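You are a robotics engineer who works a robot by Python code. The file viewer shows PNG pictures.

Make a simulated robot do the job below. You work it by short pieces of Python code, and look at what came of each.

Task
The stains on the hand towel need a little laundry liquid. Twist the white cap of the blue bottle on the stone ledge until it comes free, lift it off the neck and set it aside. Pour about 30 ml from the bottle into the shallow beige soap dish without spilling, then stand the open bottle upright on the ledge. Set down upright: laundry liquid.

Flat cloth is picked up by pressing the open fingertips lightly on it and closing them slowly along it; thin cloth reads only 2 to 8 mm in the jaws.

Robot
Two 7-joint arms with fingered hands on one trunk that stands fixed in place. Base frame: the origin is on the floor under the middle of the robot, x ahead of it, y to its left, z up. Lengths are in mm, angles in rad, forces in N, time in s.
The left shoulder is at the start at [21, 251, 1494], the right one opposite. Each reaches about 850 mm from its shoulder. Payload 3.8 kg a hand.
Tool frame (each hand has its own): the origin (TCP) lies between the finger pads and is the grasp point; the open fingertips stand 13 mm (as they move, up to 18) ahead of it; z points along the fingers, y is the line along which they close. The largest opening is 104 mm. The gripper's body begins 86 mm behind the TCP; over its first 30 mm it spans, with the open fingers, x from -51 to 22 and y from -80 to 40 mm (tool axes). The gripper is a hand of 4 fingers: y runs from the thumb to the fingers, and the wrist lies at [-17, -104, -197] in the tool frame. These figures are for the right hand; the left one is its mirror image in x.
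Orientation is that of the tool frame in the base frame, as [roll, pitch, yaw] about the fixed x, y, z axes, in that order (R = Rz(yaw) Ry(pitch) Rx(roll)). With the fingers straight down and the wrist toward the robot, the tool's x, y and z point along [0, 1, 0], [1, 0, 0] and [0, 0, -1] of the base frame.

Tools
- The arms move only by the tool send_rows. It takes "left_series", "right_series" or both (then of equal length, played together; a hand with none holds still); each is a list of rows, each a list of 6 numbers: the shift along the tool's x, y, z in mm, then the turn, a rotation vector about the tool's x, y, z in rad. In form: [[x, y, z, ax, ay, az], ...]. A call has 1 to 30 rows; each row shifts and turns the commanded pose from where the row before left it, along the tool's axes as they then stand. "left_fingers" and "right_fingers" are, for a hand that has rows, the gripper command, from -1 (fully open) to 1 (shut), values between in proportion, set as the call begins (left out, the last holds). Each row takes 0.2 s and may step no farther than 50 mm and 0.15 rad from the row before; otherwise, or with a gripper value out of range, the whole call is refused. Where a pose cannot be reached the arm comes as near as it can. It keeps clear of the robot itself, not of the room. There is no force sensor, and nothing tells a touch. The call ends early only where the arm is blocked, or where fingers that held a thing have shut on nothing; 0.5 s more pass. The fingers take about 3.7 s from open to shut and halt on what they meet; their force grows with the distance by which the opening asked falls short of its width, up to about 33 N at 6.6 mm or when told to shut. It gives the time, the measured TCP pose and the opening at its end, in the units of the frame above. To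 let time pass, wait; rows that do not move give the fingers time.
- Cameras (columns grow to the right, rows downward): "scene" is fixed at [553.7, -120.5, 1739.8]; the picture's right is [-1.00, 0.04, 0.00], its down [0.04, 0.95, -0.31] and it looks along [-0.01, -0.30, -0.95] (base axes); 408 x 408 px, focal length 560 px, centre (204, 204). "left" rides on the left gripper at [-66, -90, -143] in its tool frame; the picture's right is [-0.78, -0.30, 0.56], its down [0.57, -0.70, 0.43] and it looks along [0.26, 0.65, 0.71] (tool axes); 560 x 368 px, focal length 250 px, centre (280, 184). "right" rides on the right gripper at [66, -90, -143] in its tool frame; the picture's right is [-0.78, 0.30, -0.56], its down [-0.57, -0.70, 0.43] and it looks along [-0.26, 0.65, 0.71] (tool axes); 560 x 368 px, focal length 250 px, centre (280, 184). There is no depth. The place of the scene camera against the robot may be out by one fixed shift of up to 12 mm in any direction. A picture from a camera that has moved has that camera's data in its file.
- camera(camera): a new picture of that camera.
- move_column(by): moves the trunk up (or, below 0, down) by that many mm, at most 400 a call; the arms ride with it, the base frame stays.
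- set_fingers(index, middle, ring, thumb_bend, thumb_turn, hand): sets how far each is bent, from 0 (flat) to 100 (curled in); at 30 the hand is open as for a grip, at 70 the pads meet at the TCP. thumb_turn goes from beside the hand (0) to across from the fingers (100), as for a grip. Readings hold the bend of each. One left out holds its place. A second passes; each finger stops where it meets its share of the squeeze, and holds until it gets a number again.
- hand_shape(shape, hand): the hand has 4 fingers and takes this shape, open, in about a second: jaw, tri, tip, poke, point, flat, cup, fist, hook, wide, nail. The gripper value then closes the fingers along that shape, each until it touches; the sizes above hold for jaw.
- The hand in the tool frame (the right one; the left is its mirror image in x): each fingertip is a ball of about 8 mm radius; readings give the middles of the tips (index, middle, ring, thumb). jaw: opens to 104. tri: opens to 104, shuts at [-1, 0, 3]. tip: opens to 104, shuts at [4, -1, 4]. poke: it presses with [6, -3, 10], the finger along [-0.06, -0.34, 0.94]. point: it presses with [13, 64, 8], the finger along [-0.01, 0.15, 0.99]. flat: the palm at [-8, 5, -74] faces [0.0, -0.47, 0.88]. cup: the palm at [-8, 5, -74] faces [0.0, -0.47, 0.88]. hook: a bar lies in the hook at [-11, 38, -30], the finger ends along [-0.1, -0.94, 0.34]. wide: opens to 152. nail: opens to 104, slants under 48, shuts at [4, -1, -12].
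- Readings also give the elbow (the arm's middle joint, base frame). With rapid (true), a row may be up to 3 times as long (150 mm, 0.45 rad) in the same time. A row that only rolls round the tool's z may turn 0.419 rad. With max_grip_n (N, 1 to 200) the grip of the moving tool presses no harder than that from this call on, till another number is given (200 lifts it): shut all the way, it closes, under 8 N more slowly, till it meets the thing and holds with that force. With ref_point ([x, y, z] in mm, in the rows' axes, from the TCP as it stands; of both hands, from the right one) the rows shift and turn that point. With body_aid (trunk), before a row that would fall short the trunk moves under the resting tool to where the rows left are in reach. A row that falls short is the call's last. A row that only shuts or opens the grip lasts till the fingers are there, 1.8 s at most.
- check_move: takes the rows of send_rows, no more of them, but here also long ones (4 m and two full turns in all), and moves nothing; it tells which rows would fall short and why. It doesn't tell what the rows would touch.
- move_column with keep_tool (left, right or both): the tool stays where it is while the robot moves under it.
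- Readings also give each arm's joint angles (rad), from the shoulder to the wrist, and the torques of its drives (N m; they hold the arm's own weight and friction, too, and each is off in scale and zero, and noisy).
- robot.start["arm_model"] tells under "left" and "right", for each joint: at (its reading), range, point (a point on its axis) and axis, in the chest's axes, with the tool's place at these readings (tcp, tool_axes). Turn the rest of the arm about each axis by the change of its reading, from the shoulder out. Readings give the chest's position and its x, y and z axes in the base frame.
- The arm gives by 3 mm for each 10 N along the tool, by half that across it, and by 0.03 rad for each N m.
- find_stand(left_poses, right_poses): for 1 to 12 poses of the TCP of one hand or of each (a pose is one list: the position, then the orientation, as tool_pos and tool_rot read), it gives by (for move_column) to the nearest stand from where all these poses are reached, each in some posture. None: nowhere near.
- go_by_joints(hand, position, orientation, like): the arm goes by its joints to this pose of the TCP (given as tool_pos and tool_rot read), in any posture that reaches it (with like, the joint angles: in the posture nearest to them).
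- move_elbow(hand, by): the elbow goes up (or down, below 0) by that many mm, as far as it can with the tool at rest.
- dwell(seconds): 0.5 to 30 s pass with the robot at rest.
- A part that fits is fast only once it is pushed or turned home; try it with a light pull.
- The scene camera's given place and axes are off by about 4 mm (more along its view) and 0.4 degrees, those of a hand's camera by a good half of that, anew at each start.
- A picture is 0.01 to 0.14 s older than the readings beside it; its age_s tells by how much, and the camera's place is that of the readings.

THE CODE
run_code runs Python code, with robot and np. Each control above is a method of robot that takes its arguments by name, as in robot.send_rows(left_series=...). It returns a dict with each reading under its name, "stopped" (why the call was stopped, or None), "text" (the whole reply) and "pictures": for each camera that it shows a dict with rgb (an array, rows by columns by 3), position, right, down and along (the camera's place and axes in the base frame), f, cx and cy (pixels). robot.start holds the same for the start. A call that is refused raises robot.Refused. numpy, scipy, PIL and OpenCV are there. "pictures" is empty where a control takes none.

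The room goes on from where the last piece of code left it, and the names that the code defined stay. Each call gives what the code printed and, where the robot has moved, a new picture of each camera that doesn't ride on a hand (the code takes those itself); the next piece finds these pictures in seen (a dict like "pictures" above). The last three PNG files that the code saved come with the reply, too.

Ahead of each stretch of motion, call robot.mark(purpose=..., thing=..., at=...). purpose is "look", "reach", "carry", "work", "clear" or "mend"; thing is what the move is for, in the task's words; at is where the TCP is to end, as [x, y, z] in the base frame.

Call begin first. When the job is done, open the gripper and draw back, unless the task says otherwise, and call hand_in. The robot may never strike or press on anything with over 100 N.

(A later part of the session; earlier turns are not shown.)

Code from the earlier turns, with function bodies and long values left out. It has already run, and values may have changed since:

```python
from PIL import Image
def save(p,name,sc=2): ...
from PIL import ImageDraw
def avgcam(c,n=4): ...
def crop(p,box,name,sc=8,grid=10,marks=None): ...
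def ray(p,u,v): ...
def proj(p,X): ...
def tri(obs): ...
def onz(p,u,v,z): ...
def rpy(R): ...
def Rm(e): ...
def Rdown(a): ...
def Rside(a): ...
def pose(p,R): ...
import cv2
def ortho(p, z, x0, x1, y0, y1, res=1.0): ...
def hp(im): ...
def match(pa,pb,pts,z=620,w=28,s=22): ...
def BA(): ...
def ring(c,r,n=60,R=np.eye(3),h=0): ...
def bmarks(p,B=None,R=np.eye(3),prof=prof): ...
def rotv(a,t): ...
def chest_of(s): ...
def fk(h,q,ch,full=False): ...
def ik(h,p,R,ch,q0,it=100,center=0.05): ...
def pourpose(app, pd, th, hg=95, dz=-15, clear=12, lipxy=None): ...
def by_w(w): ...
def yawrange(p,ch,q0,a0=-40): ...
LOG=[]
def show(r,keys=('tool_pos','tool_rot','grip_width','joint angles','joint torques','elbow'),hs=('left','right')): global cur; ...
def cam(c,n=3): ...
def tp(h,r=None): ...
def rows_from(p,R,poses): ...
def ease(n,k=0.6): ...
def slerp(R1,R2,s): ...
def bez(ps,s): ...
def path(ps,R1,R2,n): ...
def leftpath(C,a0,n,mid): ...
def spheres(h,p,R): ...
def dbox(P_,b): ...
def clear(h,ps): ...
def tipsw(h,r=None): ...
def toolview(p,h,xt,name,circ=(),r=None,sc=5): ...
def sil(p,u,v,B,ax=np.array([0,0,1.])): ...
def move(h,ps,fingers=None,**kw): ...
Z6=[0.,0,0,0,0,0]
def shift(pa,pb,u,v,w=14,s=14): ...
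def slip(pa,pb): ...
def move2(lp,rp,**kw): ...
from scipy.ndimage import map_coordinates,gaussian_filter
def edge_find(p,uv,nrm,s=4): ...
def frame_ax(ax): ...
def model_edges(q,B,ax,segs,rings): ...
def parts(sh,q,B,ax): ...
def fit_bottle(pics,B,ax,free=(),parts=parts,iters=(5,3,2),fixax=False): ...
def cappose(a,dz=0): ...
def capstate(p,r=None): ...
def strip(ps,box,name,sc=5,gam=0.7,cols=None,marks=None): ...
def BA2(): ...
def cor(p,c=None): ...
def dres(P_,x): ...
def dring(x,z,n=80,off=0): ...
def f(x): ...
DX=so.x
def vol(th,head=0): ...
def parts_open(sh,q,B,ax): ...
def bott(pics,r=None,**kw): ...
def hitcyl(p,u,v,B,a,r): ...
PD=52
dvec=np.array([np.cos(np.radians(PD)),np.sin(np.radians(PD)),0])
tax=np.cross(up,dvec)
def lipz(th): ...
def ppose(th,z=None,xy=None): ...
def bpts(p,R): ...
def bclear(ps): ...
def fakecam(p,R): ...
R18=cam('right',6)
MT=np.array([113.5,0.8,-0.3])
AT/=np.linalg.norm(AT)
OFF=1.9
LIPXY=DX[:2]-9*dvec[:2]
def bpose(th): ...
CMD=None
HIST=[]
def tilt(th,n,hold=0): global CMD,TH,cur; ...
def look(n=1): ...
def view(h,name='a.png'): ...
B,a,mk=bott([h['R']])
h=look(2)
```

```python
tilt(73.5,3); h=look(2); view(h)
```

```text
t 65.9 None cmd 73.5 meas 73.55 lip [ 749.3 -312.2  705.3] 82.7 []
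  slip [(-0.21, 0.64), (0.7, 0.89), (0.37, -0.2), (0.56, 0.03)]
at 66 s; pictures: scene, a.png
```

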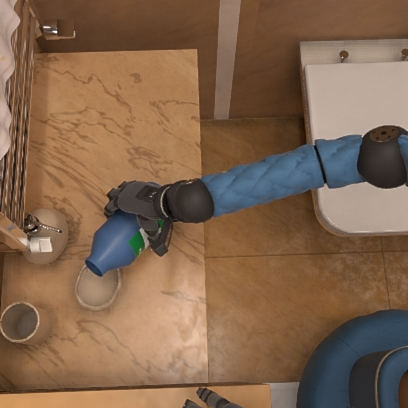

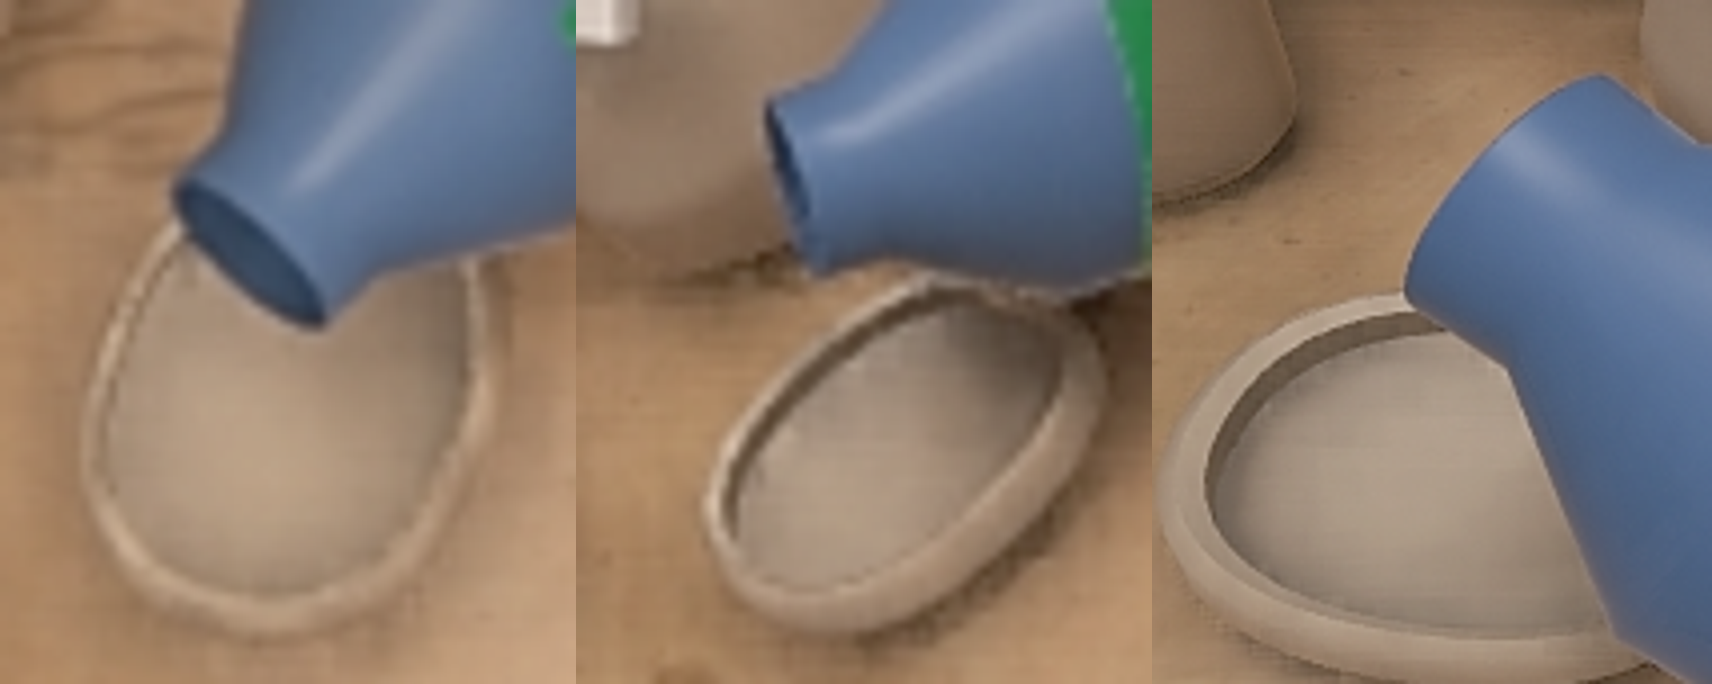

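```python
tilt(74.8,2); h=look(2); view(h)
```

```text
t 66.8 None cmd 74.8 meas 75.04 lip [ 747.6 -312.4  701.5] 82.7 []
  slip [(-0.19, 0.73), (0.68, 0.91), (0.36, -0.18), (0.55, 0.04)]
at 67 s; pictures: scene, a.png
```

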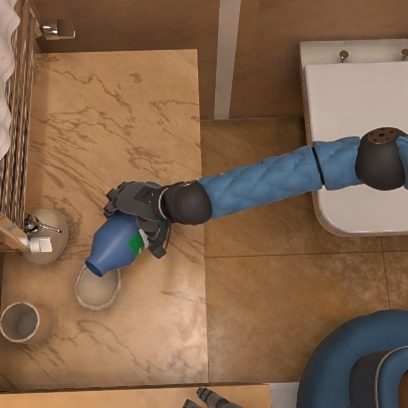

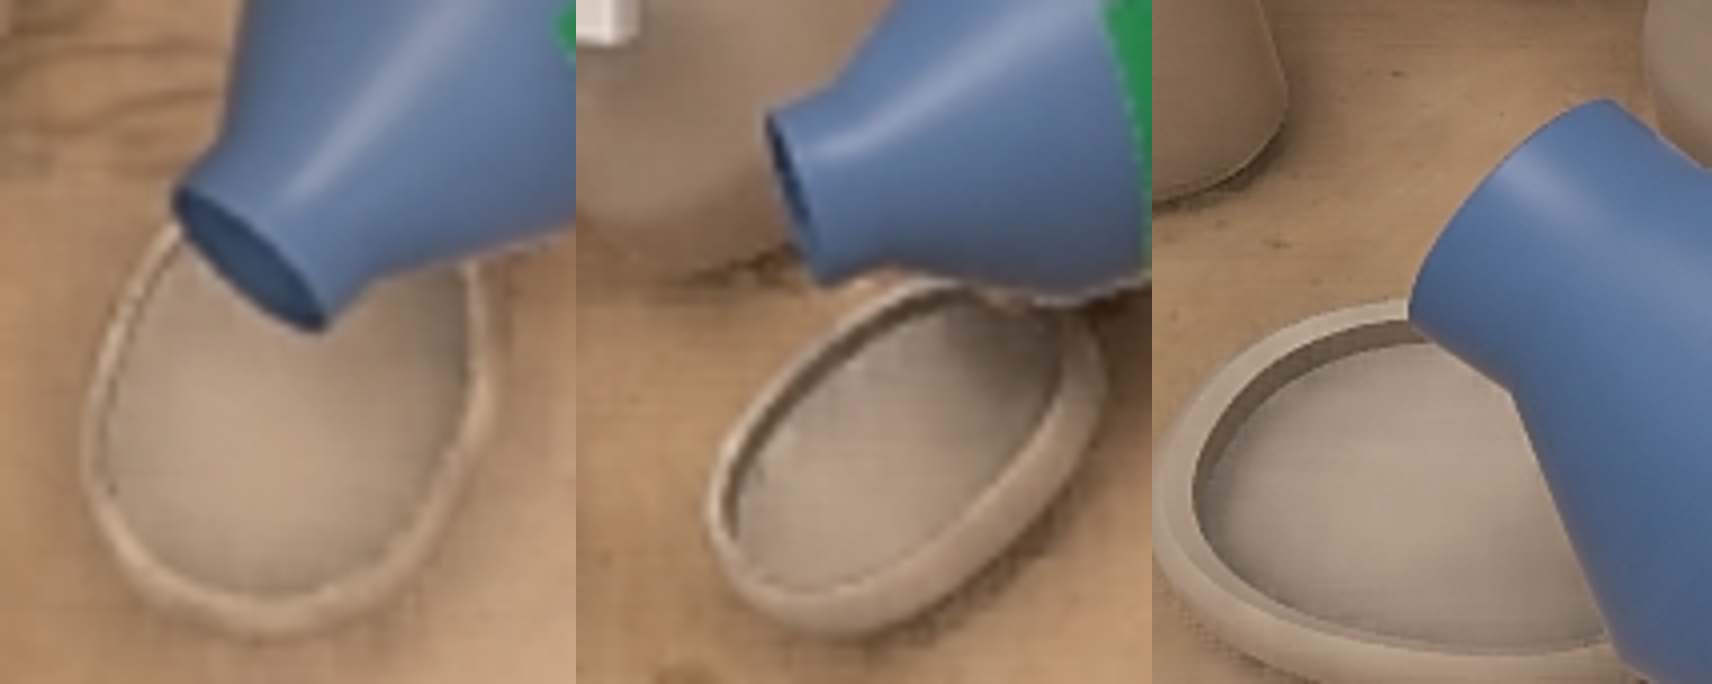

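```python
def view(h,name='a.png'):
    ims=[]
    c=proj(cor(h['R']),[*DX[:2],DX[5]])[0].astype(int)
    for p,box,sc in ((h['S'],(70,240,126,316),9),(h['L'],(314,84,370,160),9),(h['R'],(c[0]-95,c[1]-105,c[0]+60,c[1]+66),4)):
        q=dict(p); q['rgb']=(255*(p['rgb']/255.)**.8).astype(np.uint8); crop(q,box,'/tmp/_t.bmp',sc,grid=0); ims.append(np.array(Image.open('/tmp/_t.bmp')))
    Image.fromarray(np.hstack(ims)).save(name)
tilt(75.9,2); h=look(1); view(h)
```

```text
t 67.7 None cmd 75.9 meas 75.9 lip [ 748.6 -313.   696.6] 82.7 []
  slip [(-0.24, 0.69), (0.64, 0.93), (0.38, -0.18), (0.58, 0.03)]
at 68 s; pictures: scene, a.png
```

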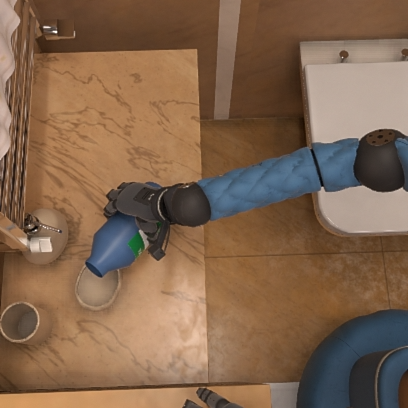

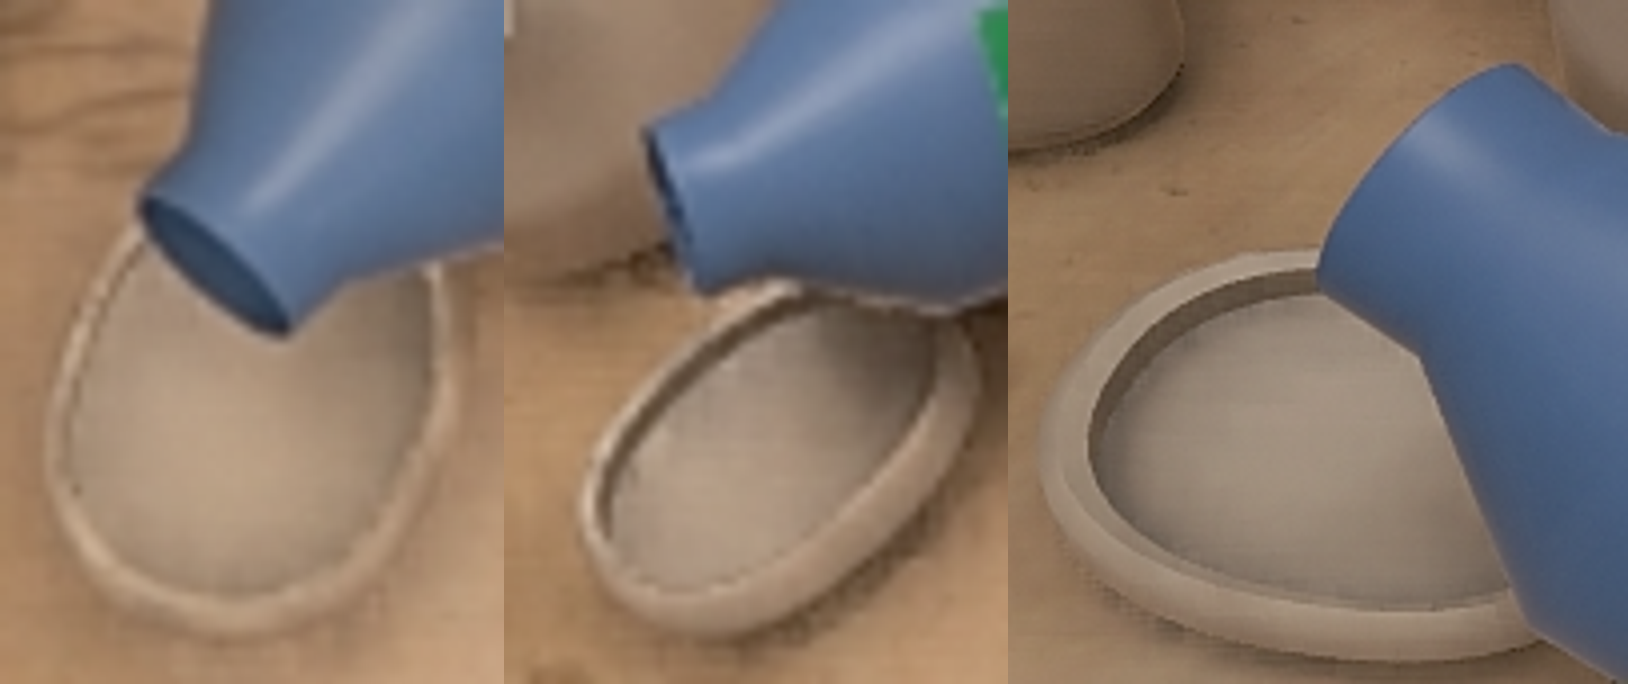

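```python
tilt(76.9,2); h=look(1); view(h)
```

```text
t 68.6 None cmd 76.9 meas 76.98 lip [ 748.5 -313.3  694.6] 82.7 []
  slip [(-0.29, 0.71), (0.61, 0.95), (0.45, -0.27), (0.62, 0.02)]
at 69 s; pictures: scene, a.png
```

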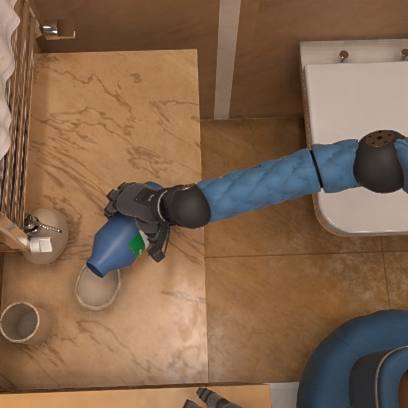

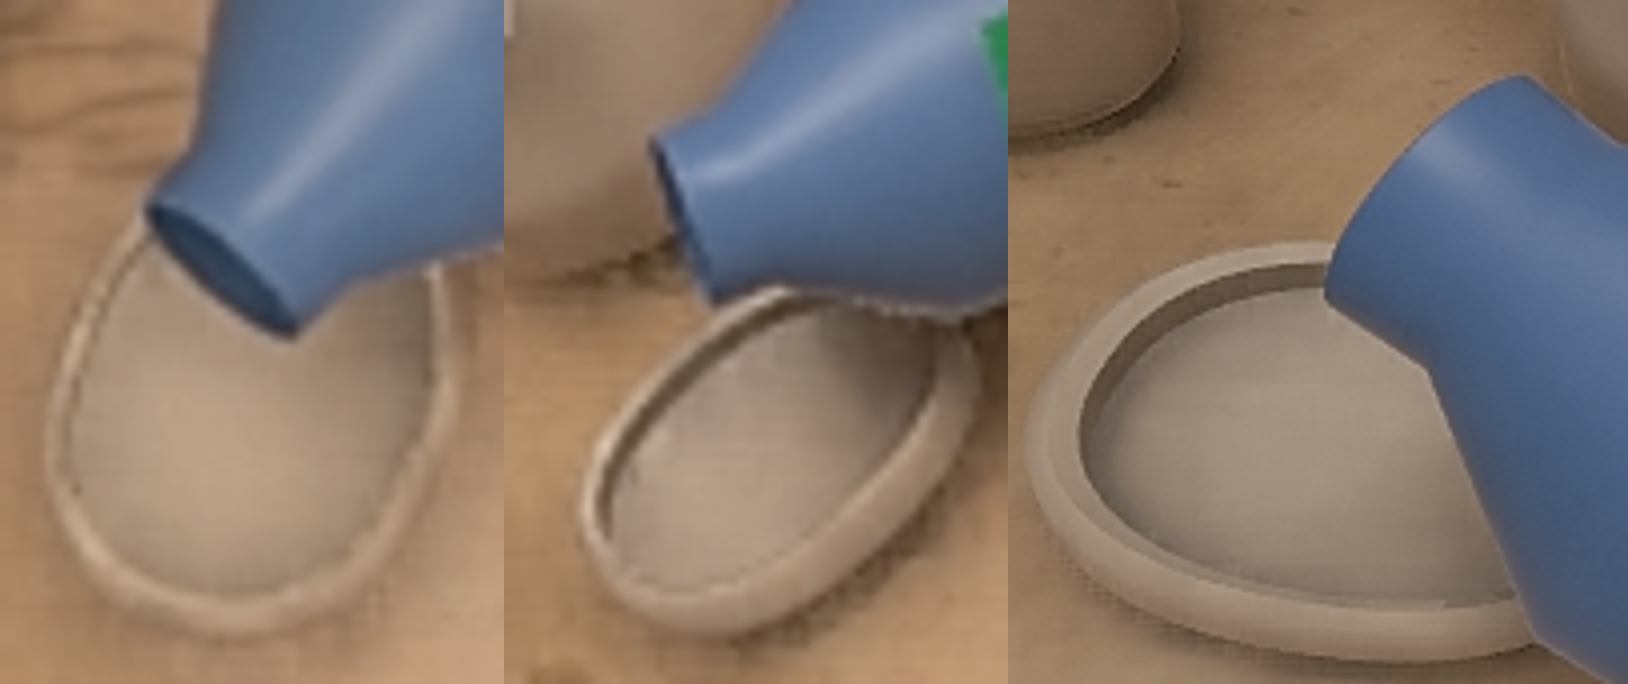

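```python
tilt(77.9,2); h=look(1); view(h)
```

```text
t 69.5 None cmd 77.9 meas 77.84 lip [ 747.4 -311.6  690.5] 82.7 []
  slip [(-0.07, 1.41), (0.56, 1.27), (0.88, -0.62), (1.62, -0.14)]
at 69 s; pictures: scene, a.png
```

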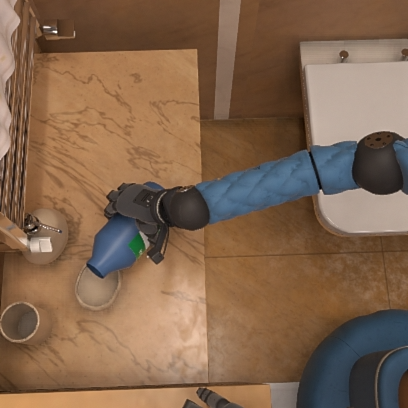

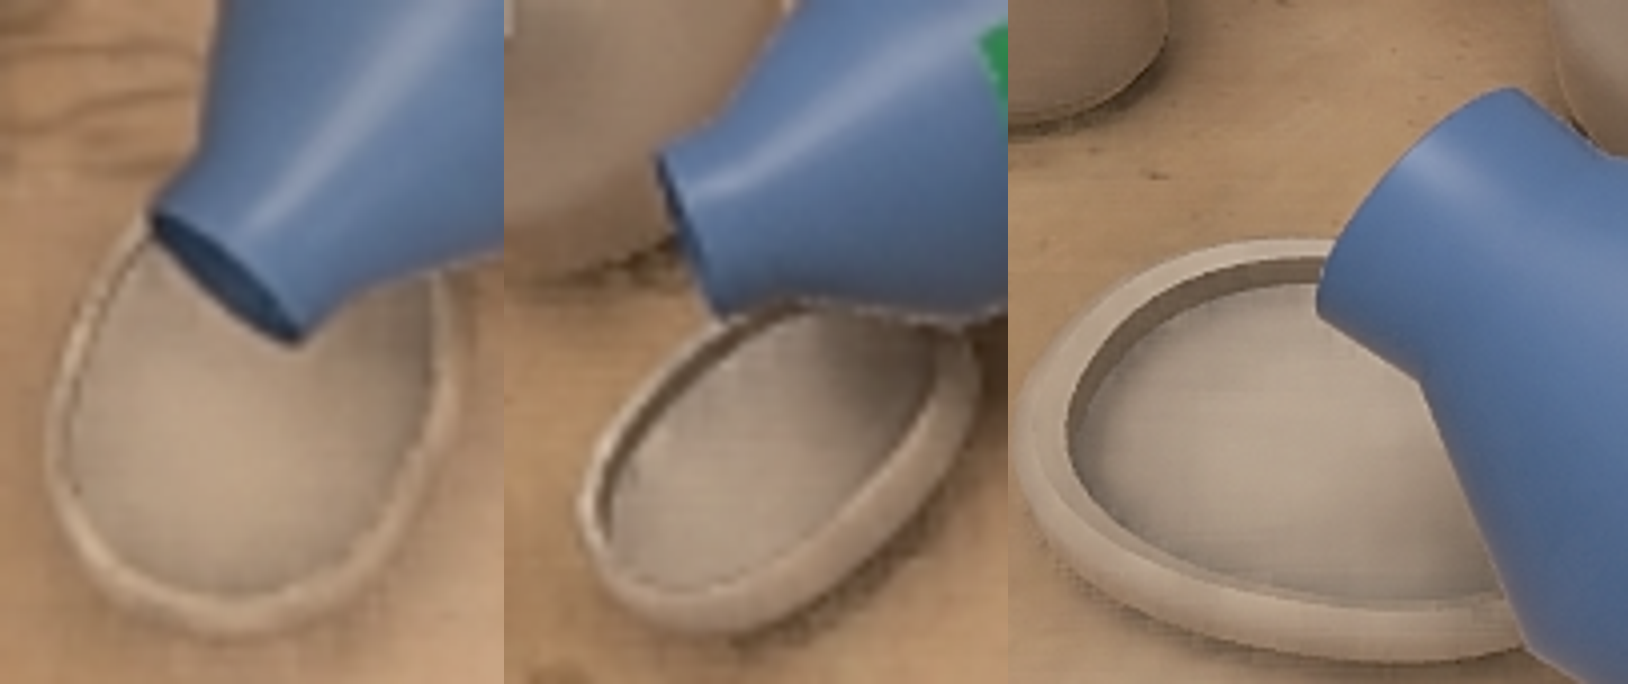

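```python
tilt(78.8,2); h=look(1); view(h); crop(h['L'],(280,40,480,180),'b.png',5,grid=0)
```

```text
t 70.4 None cmd 78.8 meas 78.82 lip [ 746.5 -312.7  687.7] 82.7 []
  slip [(0.2, 1.45), (0.71, 1.17), (0.74, -0.52), (1.4, -0.3)]
at 72 s; pictures: scene, a.png, b.png
```

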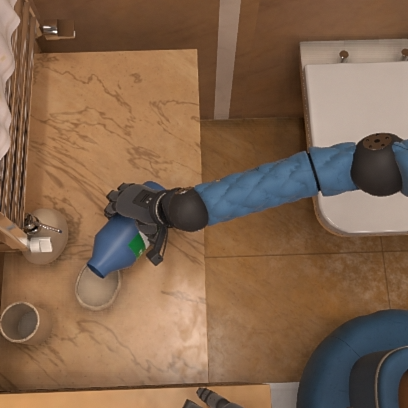

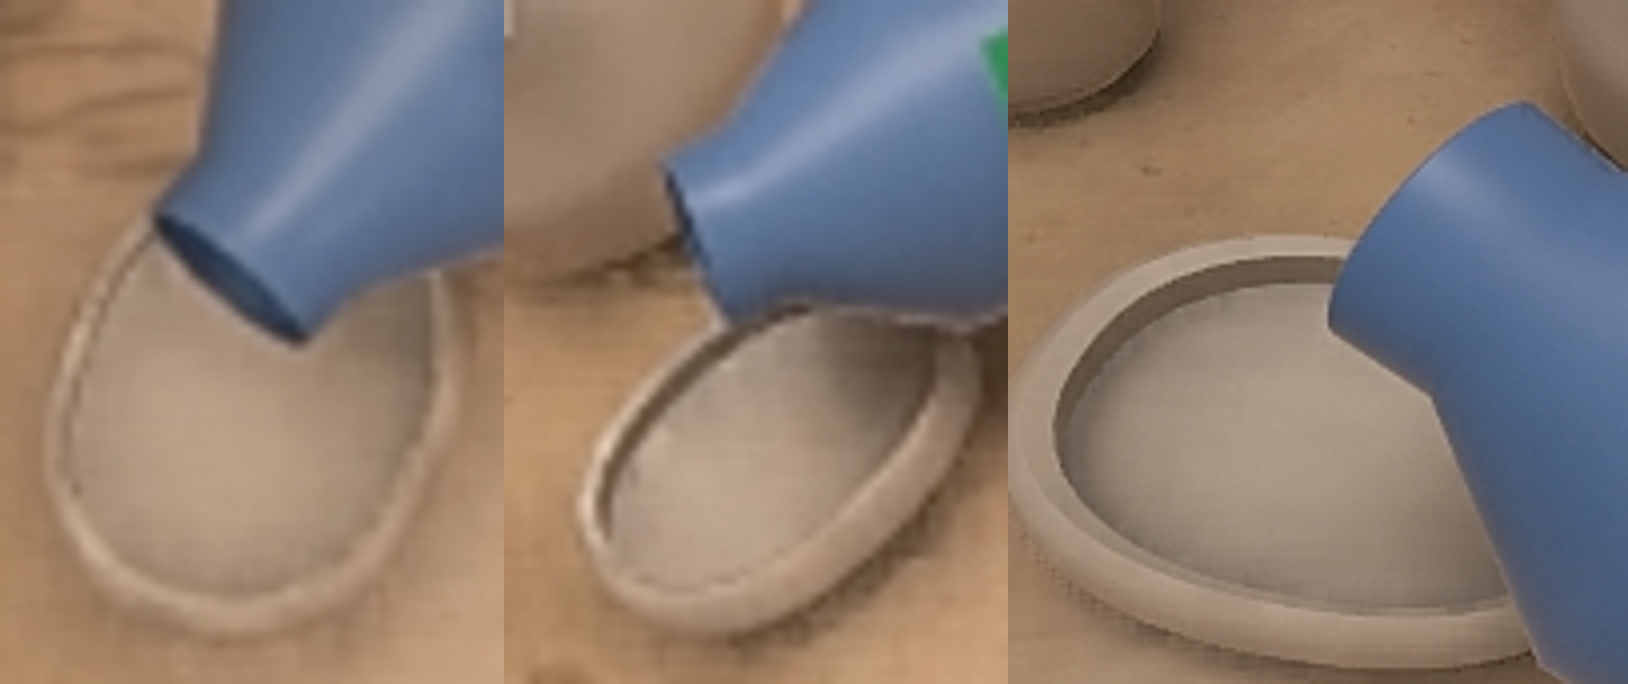

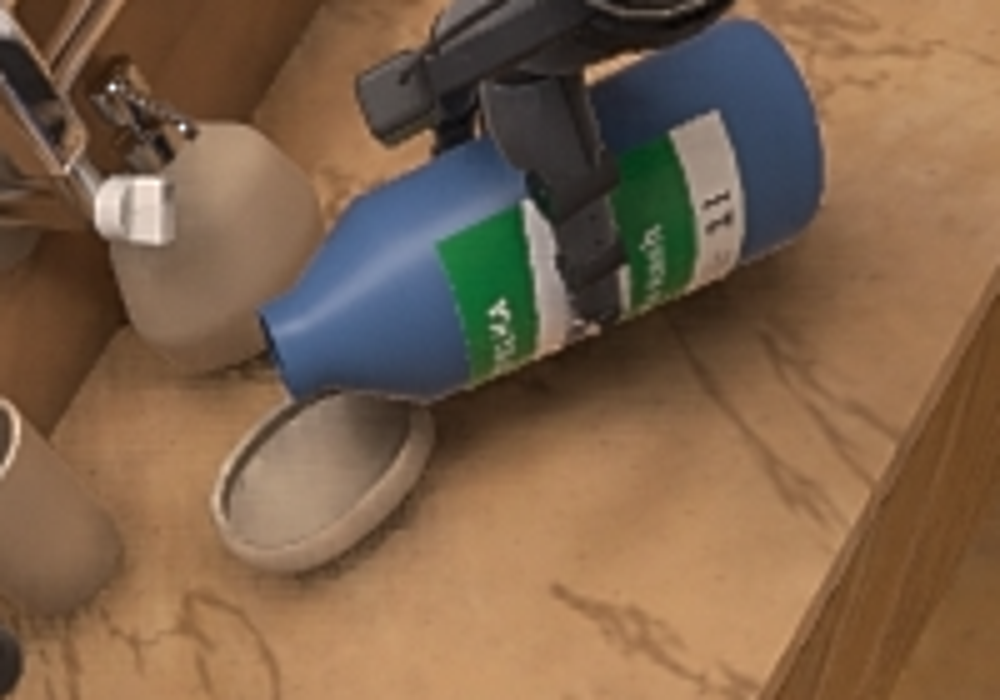

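```python
h=look(1); view(h)
strip([x['S'] for x in HIST[-6:]],(82,256,110,284),'b.png',16,gam=.6,cols=3)
```

```text
slip [(-0.72, 2.27), (0.71, 2.15), (1.65, -0.77), (2.28, -0.14)]
at 76 s; pictures: a.png, b.png
```

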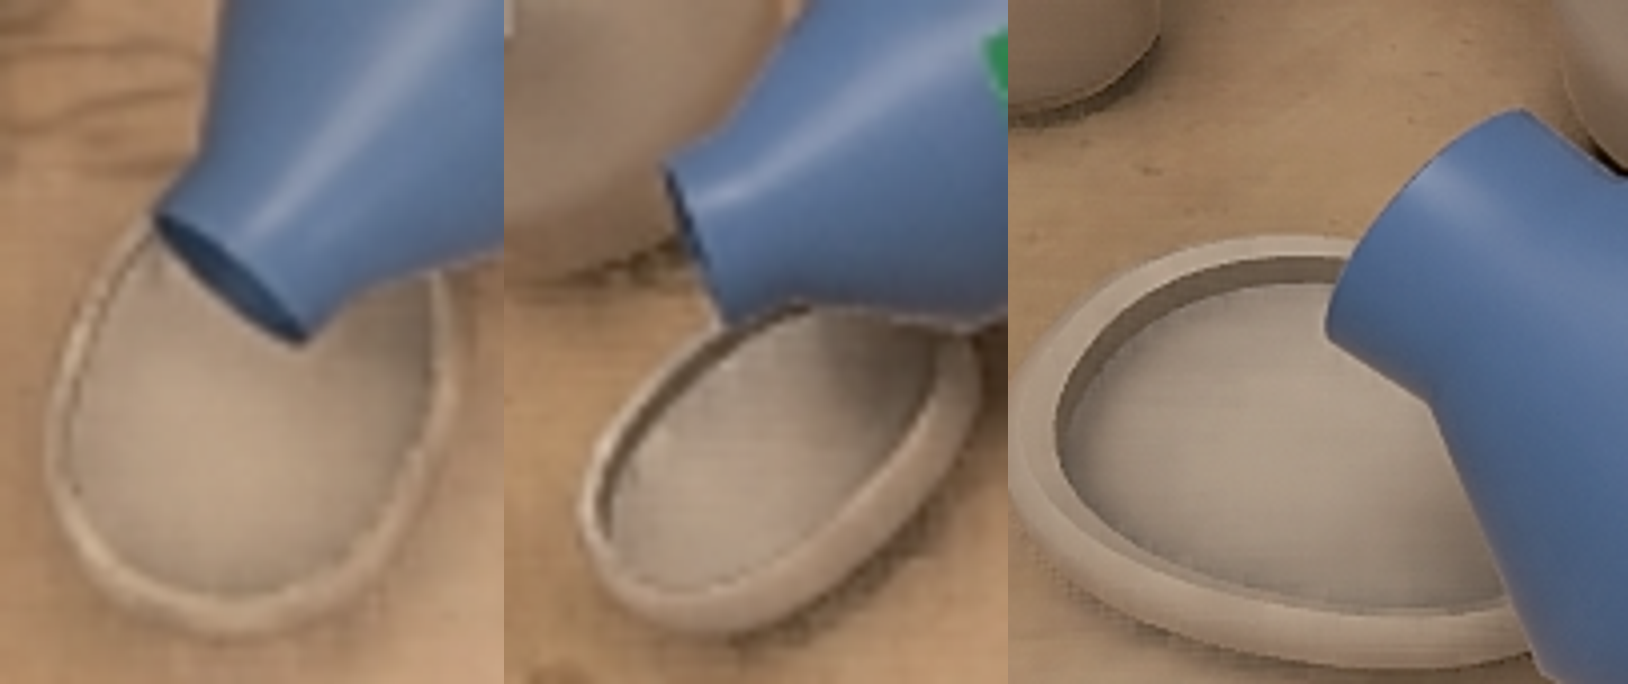

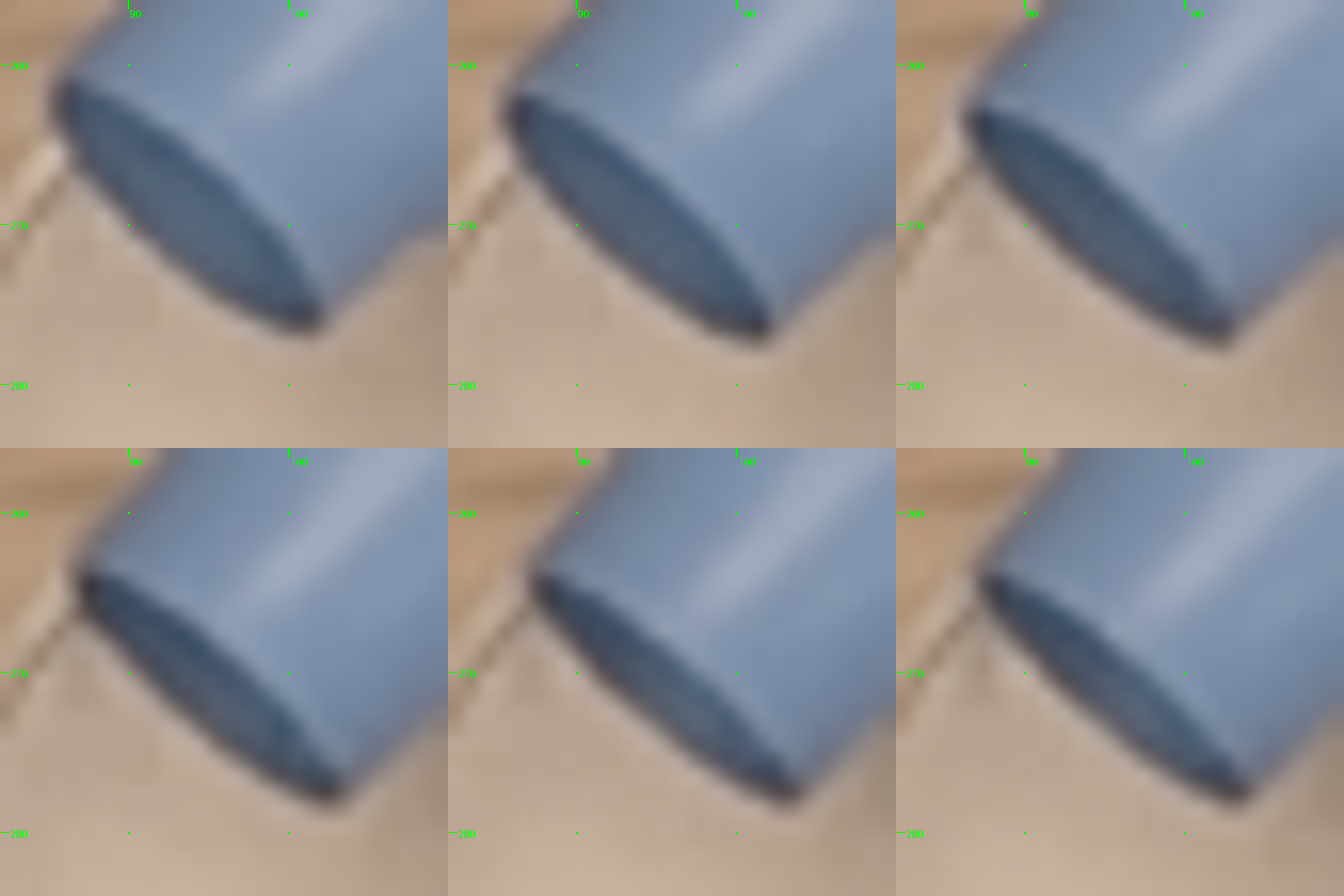

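```python
def dif(pa,pb,box,sc=4,g=6):
    x0,y0,x1,y1=box; A=np.log(pa['rgb'][y0:y1,x0:x1].astype(float)+8);B=np.log(pb['rgb'][y0:y1,x0:x1].astype(float)+8)
    D=gaussian_filter(B-A,(.6,.6,0)); D-=np.median(D,(0,1)); return cv2.resize(np.clip(128+128*g*D,0,255).astype(np.uint8),None,fx=sc,fy=sc,interpolation=cv2.INTER_CUBIC)
Image.fromarray(dif(HIST[-2]['R'],HIST[-1]['R'],(0,60,440,368),3)).save('a.png')
Image.fromarray(np.hstack([dif(HIST[-2]['L'],HIST[-1]['L'],(300,40,460,180),5),dif(HIST[-2]['S'],HIST[-1]['S'],(60,180,180,320),5)])).save('b.png')
save(HIST[-1]['R'],'c.png')
for h in HIST[-4:]:
    B,a,mk=bott([h['R']],h['r']);print('tilt',np.degrees(np.arccos(a[2])),h['r']['right_fingertips'],h['r']['right_joint torques'])
```

```text
med res 0.38 69
B [ 621.42  -468.592  669.413] a [0.61  0.758 0.23 ] in tool [-87.577  -3.378   5.702] [ 0.999  0.012 -0.038] mouth [112.564  -0.946  -1.914] 200.3
tilt 76.70459699113843 [[10.8, 48.2, 3.7], [-10.2, 49.1, 4.0], [-33.2, 49.2, 0.1], [-0.4, -48.6, 3.0]] [13.86, 4.41, 6.18, 4.71, -0.49, 1.41, 0.02]
  med res 0.45 67
B [ 622.781 -467.971  670.466] a [0.608 0.767 0.205] in tool [-86.209  -0.895   3.848] [ 1.     0.005 -0.027] mouth [114.015   0.15   -1.601] 200.3
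tilt 78.18578097912051 [[10.8, 48.2, 3.7], [-10.2, 49.1, 4.0], [-33.2, 49.2, 0.1], [-0.4, -48.6, 3.0]] [13.6, 4.37, 6.02, 4.99, -0.57, 1.38, 0.07]
  med res 0.42 66
B [ 622.21  -468.241  669.675] a [0.612 0.768 0.185] in tool [-85.225  -0.855   5.348] [ 1.     0.007 -0.024] mouth [115.01    0.551   0.447] 200.3
tilt 79.31597640178569 [[10.8, 48.2, 3.7], [-10.2, 49.1, 4.0], [-33.2, 49.2, 0.1], [-0.4, -48.6, 3.0]] [14.16, 4.04, 5.77, 4.85, -0.6, 1.27, 0.15]
  med res 0.53 76
B [ 621.577 -468.245  669.641] a [0.61  0.771 0.183] in tool [-85.619  -1.35    5.318] [ 1.     0.004 -0.022] mouth [114.63   -0.575   0.89 ] 200.3
tilt 79.4511324724161 [[10.8, 48.2, 3.7], [-10.2, 49.1, 4.0], [-33.2, 49.2, 0.1], [-0.4, -48.6, 3.0]] [14.16, 4.04, 5.77, 4.85, -0.6, 1.27, 0.15]
at 76 s; pictures: a.png, b.png, c.png
```

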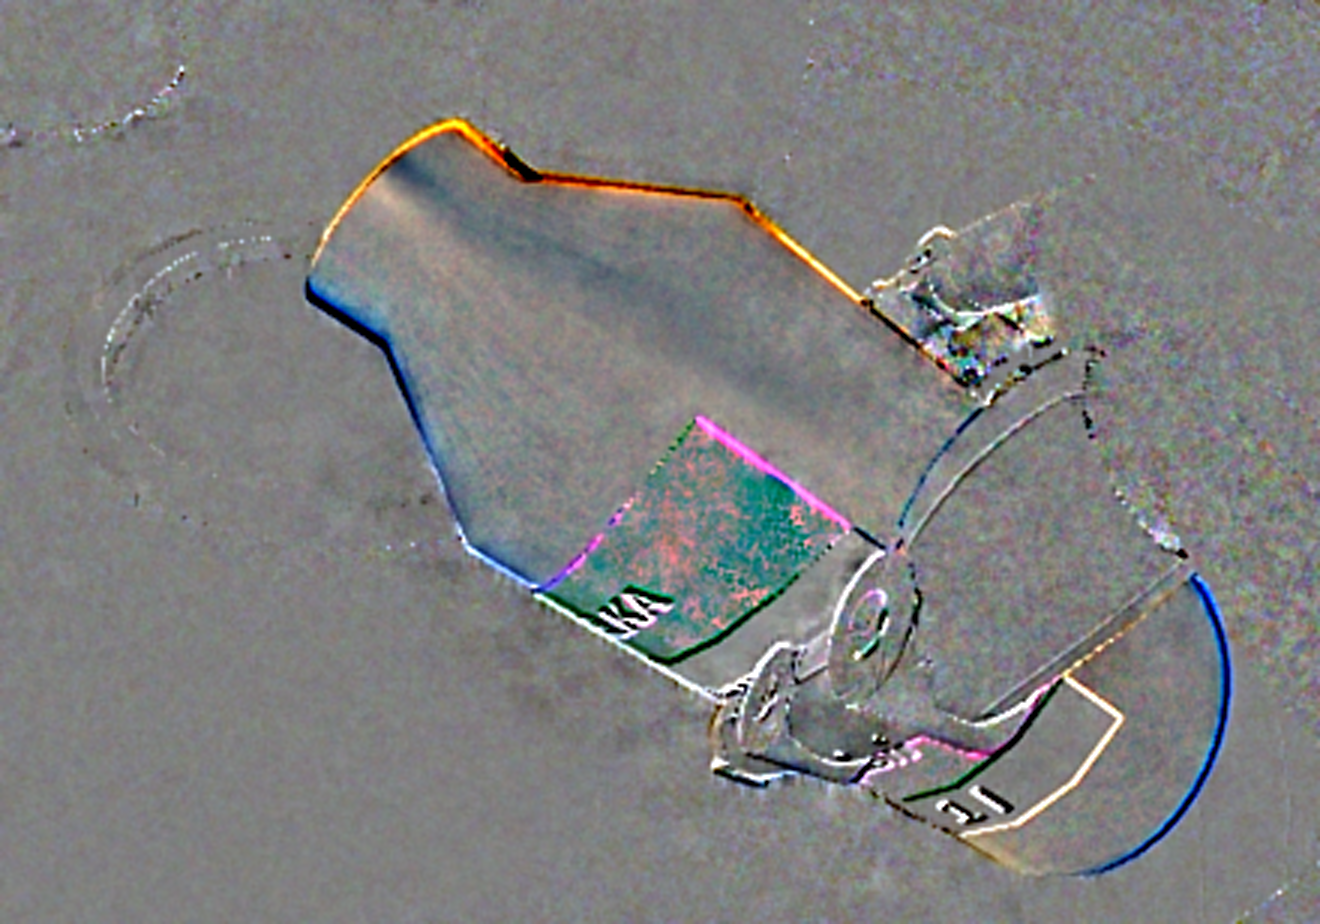

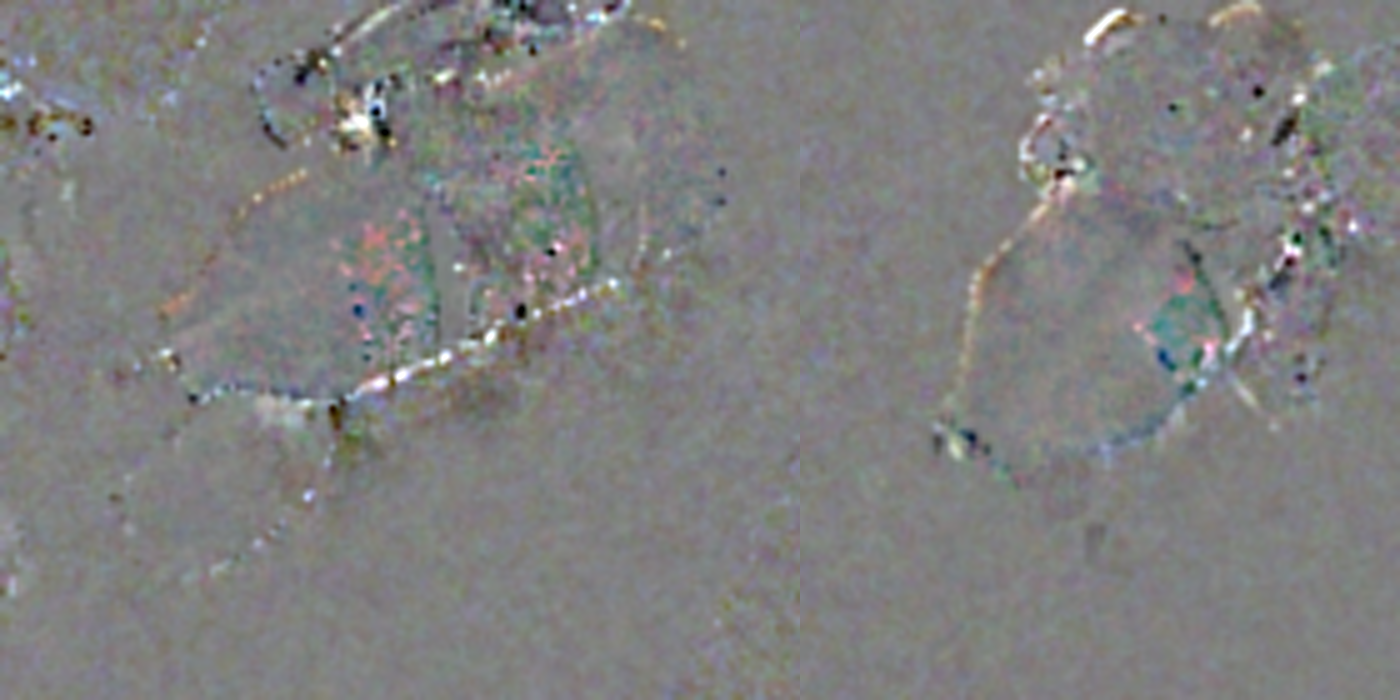

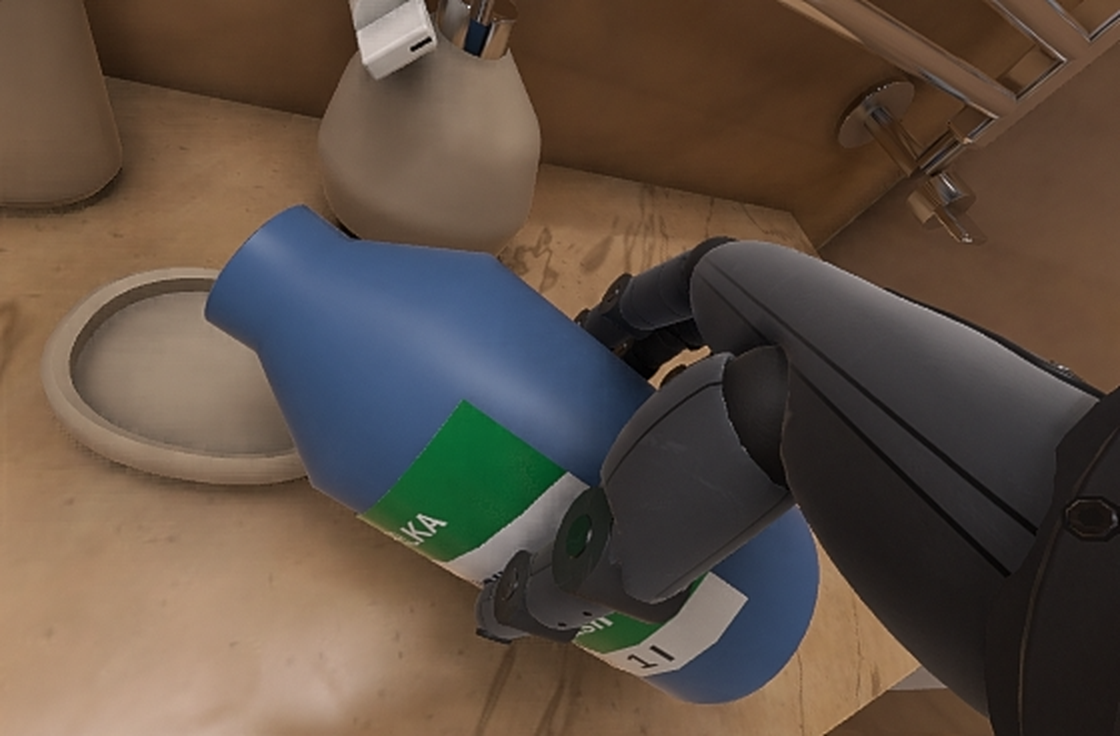

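```python
gx,gy=np.meshgrid(np.arange(700,806,1.),np.arange(-360,-250,1.),indexing='ij'); GP=np.stack([gx.ravel(),gy.ravel(),np.full(gx.size,628.)],1)
inD=(dres(GP,DX)<-7)
bm=np.zeros((368,560),np.uint8); cv2.fillPoly(bm,[np.array([(102,158),(108,135),(128,113),(151,102),(245,126),(400,250),(400,350),(179,259),(155,243),(128,177)],np.int32)],1); bm=cv2.dilate(bm,np.ones((9,9),np.uint8))
REFP=np.array([[x,y,611] for x in range(640,690,3) for y in range(-290,-240,3)],float)
def samp(p,P_):
    uv=proj(cor(p),P_)-.5; return np.stack([map_coordinates(p['rgb'][...,c].astype(float),[uv[:,1],uv[:,0]],order=1) for c in range(3)],-1),uv
def floorimg(p):
    V,uv=samp(p,GP); ref=samp(p,REFP)[0].mean(0); ok=inD&(bm[np.clip(uv[:,1].round().astype(int),0,367),np.clip(uv[:,0].round().astype(int),0,559)]==0)
    return np.log((V+5)/(ref+5)),ok
def change(pa,pb):
    A,oa=floorimg(pa);B,ob=floorimg(pb); D=np.abs(B-A).max(1)[oa&ob]; return int((D>.1).sum()),round(float(D.mean()),3)
print([change(a['R'],b['R']) for a,b in zip(HIST[-6:],HIST[-5:])])
for k in range(4):
    tilt(round(TH+0.7,2),2); h=look(1); c=change(HIST[-2]['R'],h['R']); print('  change',c)
    if c[0]>6 or c[1]>0.035: break
view(h)
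```

```text
[(0, 0.02), (0, 0.017), (0, 0.024), (0, 0.022), (0, 0.009)]
t 79.6 None cmd 79.5 meas 79.62 lip [ 746.8 -313.   686.1] 82.5 []
  slip [(-0.22, 1.24), (-0.11, 1.27), (0.79, 0.02), (0.73, 0.37)]
  change (0, 0.017)
t 82.1 None cmd 80.2 meas 80.48 lip [ 748.8 -312.9  686.4] 82.5 []
  slip [(-0.78, 1.73), (-0.15, 1.25), (0.76, 0.04), (0.7, 0.39)]
  change (0, 0.026)
t 84.6 None cmd 80.9 meas 80.77 lip [ 748.4 -312.7  685.7] 82.5 []
  slip [(-0.89, 1.36), (-0.36, 1.37), (0.91, -0.03), (0.79, 0.44)]
  change (0, 0.02)
t 87.0 None cmd 81.6 meas 81.74 lip [ 746.8 -311.3  685. ] 82.5 []
  slip [(-1.23, 1.23), (0.23, 1.67), (1.15, -0.15), (1.08, 0.35)]
  change (78, 0.05)
at 88 s; pictures: scene, a.png
```

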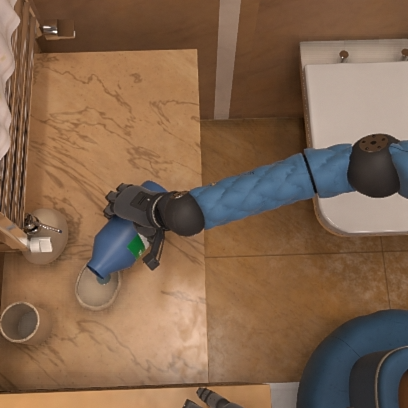

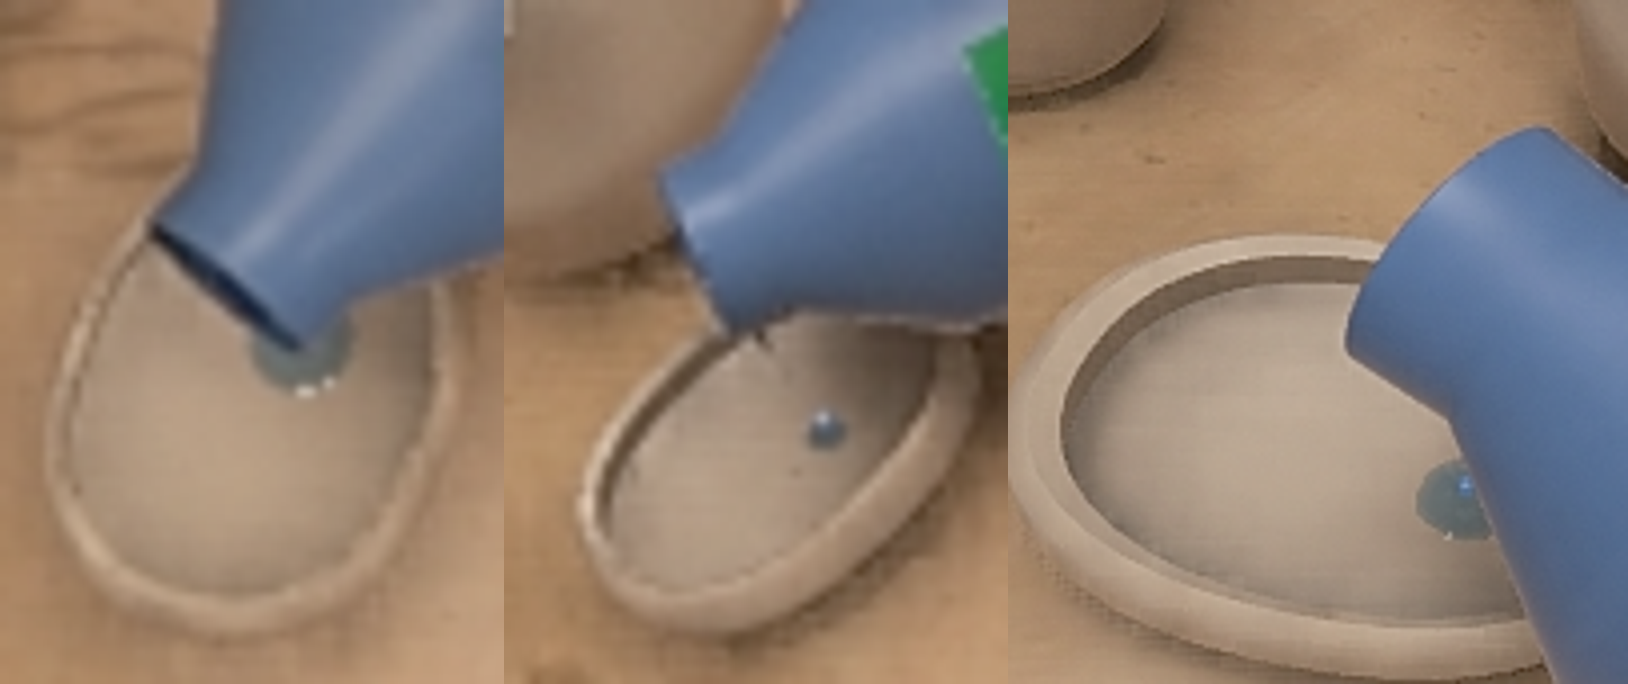

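```python
def snap(c):
    r=robot.camera(camera=c); p=r['pictures'][c]; p['name']=c; p['t']=r.get('t'); return p
def look(n=1):
    h=dict(th=TH,r=cur,R=snap('right'),S=snap('scene'),L=snap('left')); HIST.append(h); print('  times',[h[k]['t'] for k in 'RSL'],'slip',slip(R18,h['R'])[:4]); return h
Sprev=dict(seen['scene']);Sprev['name']='scene'
h=look(); view(h); strip([HIST[-2]['S'],Sprev,h['S']],(70,250,126,316),'b.png',8,gam=.8)
```

```text
times [None, None, None] slip [(-1.04, 1.46), (0.16, 1.78), (1.01, 0.03), (1.54, 0.85)]
at 92 s; pictures: a.png, b.png
```

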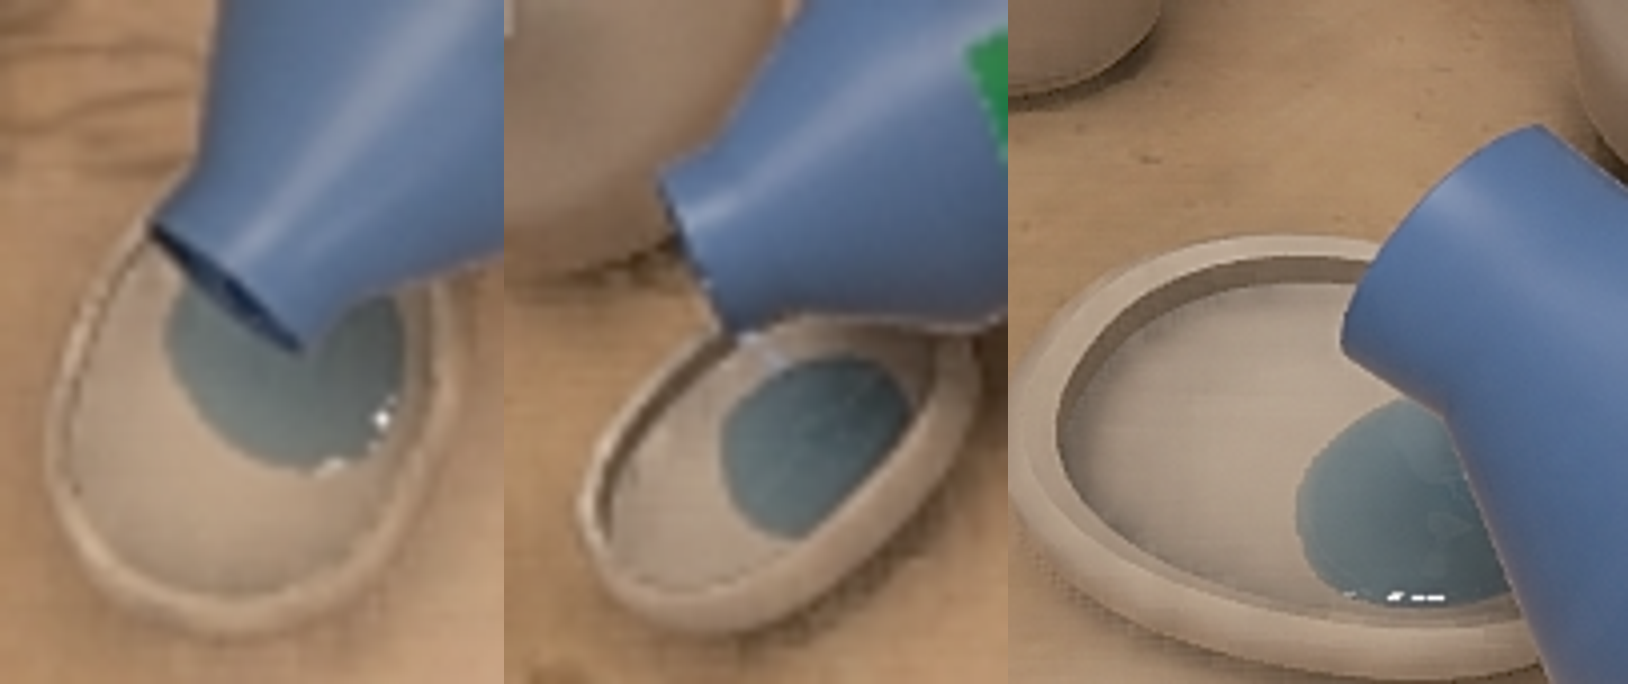

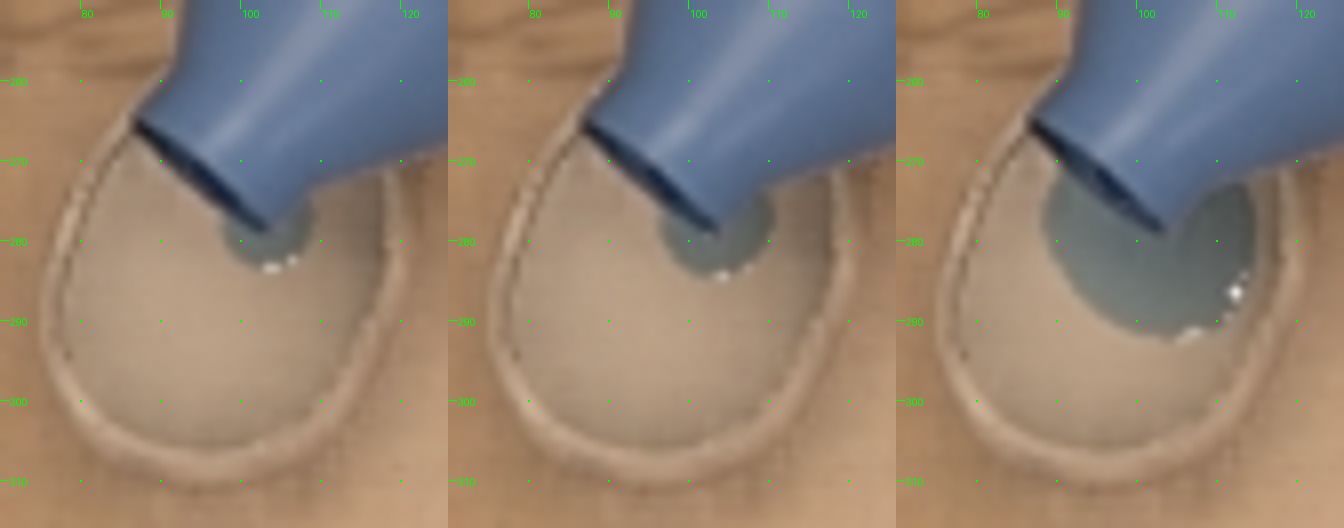

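```python
def dview(ps,z,name,sc=5,extra=None):
    ims=[]
    for p in ps:
        im=ortho(cor(p),z,698,808,-365,-245,1/sc); im=Image.fromarray((255*(im/255.)**.8).astype(np.uint8)); d=ImageDraw.Draw(im)
        for x,y,_ in dring(DX,0,60): d.ellipse([(-245-y)*sc-1,(808-x)*sc-1,(-245-y)*sc+1,(808-x)*sc+1],fill='red')
        if extra is not None:
            for x,y,_ in extra: d.ellipse([(-245-y)*sc-1,(808-x)*sc-1,(-245-y)*sc+1,(808-x)*sc+1],fill='yellow')
        for x in range(700,808,10):
            d.text((0,(808-x)*sc),str(x),fill='lime')
            for y in range(-360,-245,10): d.point([((-245-y)*sc,(808-x)*sc)],fill='lime'); d.text(((-245-y)*sc,0),str(y),fill='lime')
        ims.append(np.array(im))
    Image.fromarray(np.hstack(ims)).save(name)
h=HIST[-1]; dview([h['R'],h['S'],h['L']],628.5,'a.png')
strip([h['R']],(70,150,160,240),'b.png',11,gam=.7); strip([h['L']],(325,112,370,152),'c.png',22,gam=.7)
```

```text
at 92 s; pictures: a.png, b.png, c.png
```

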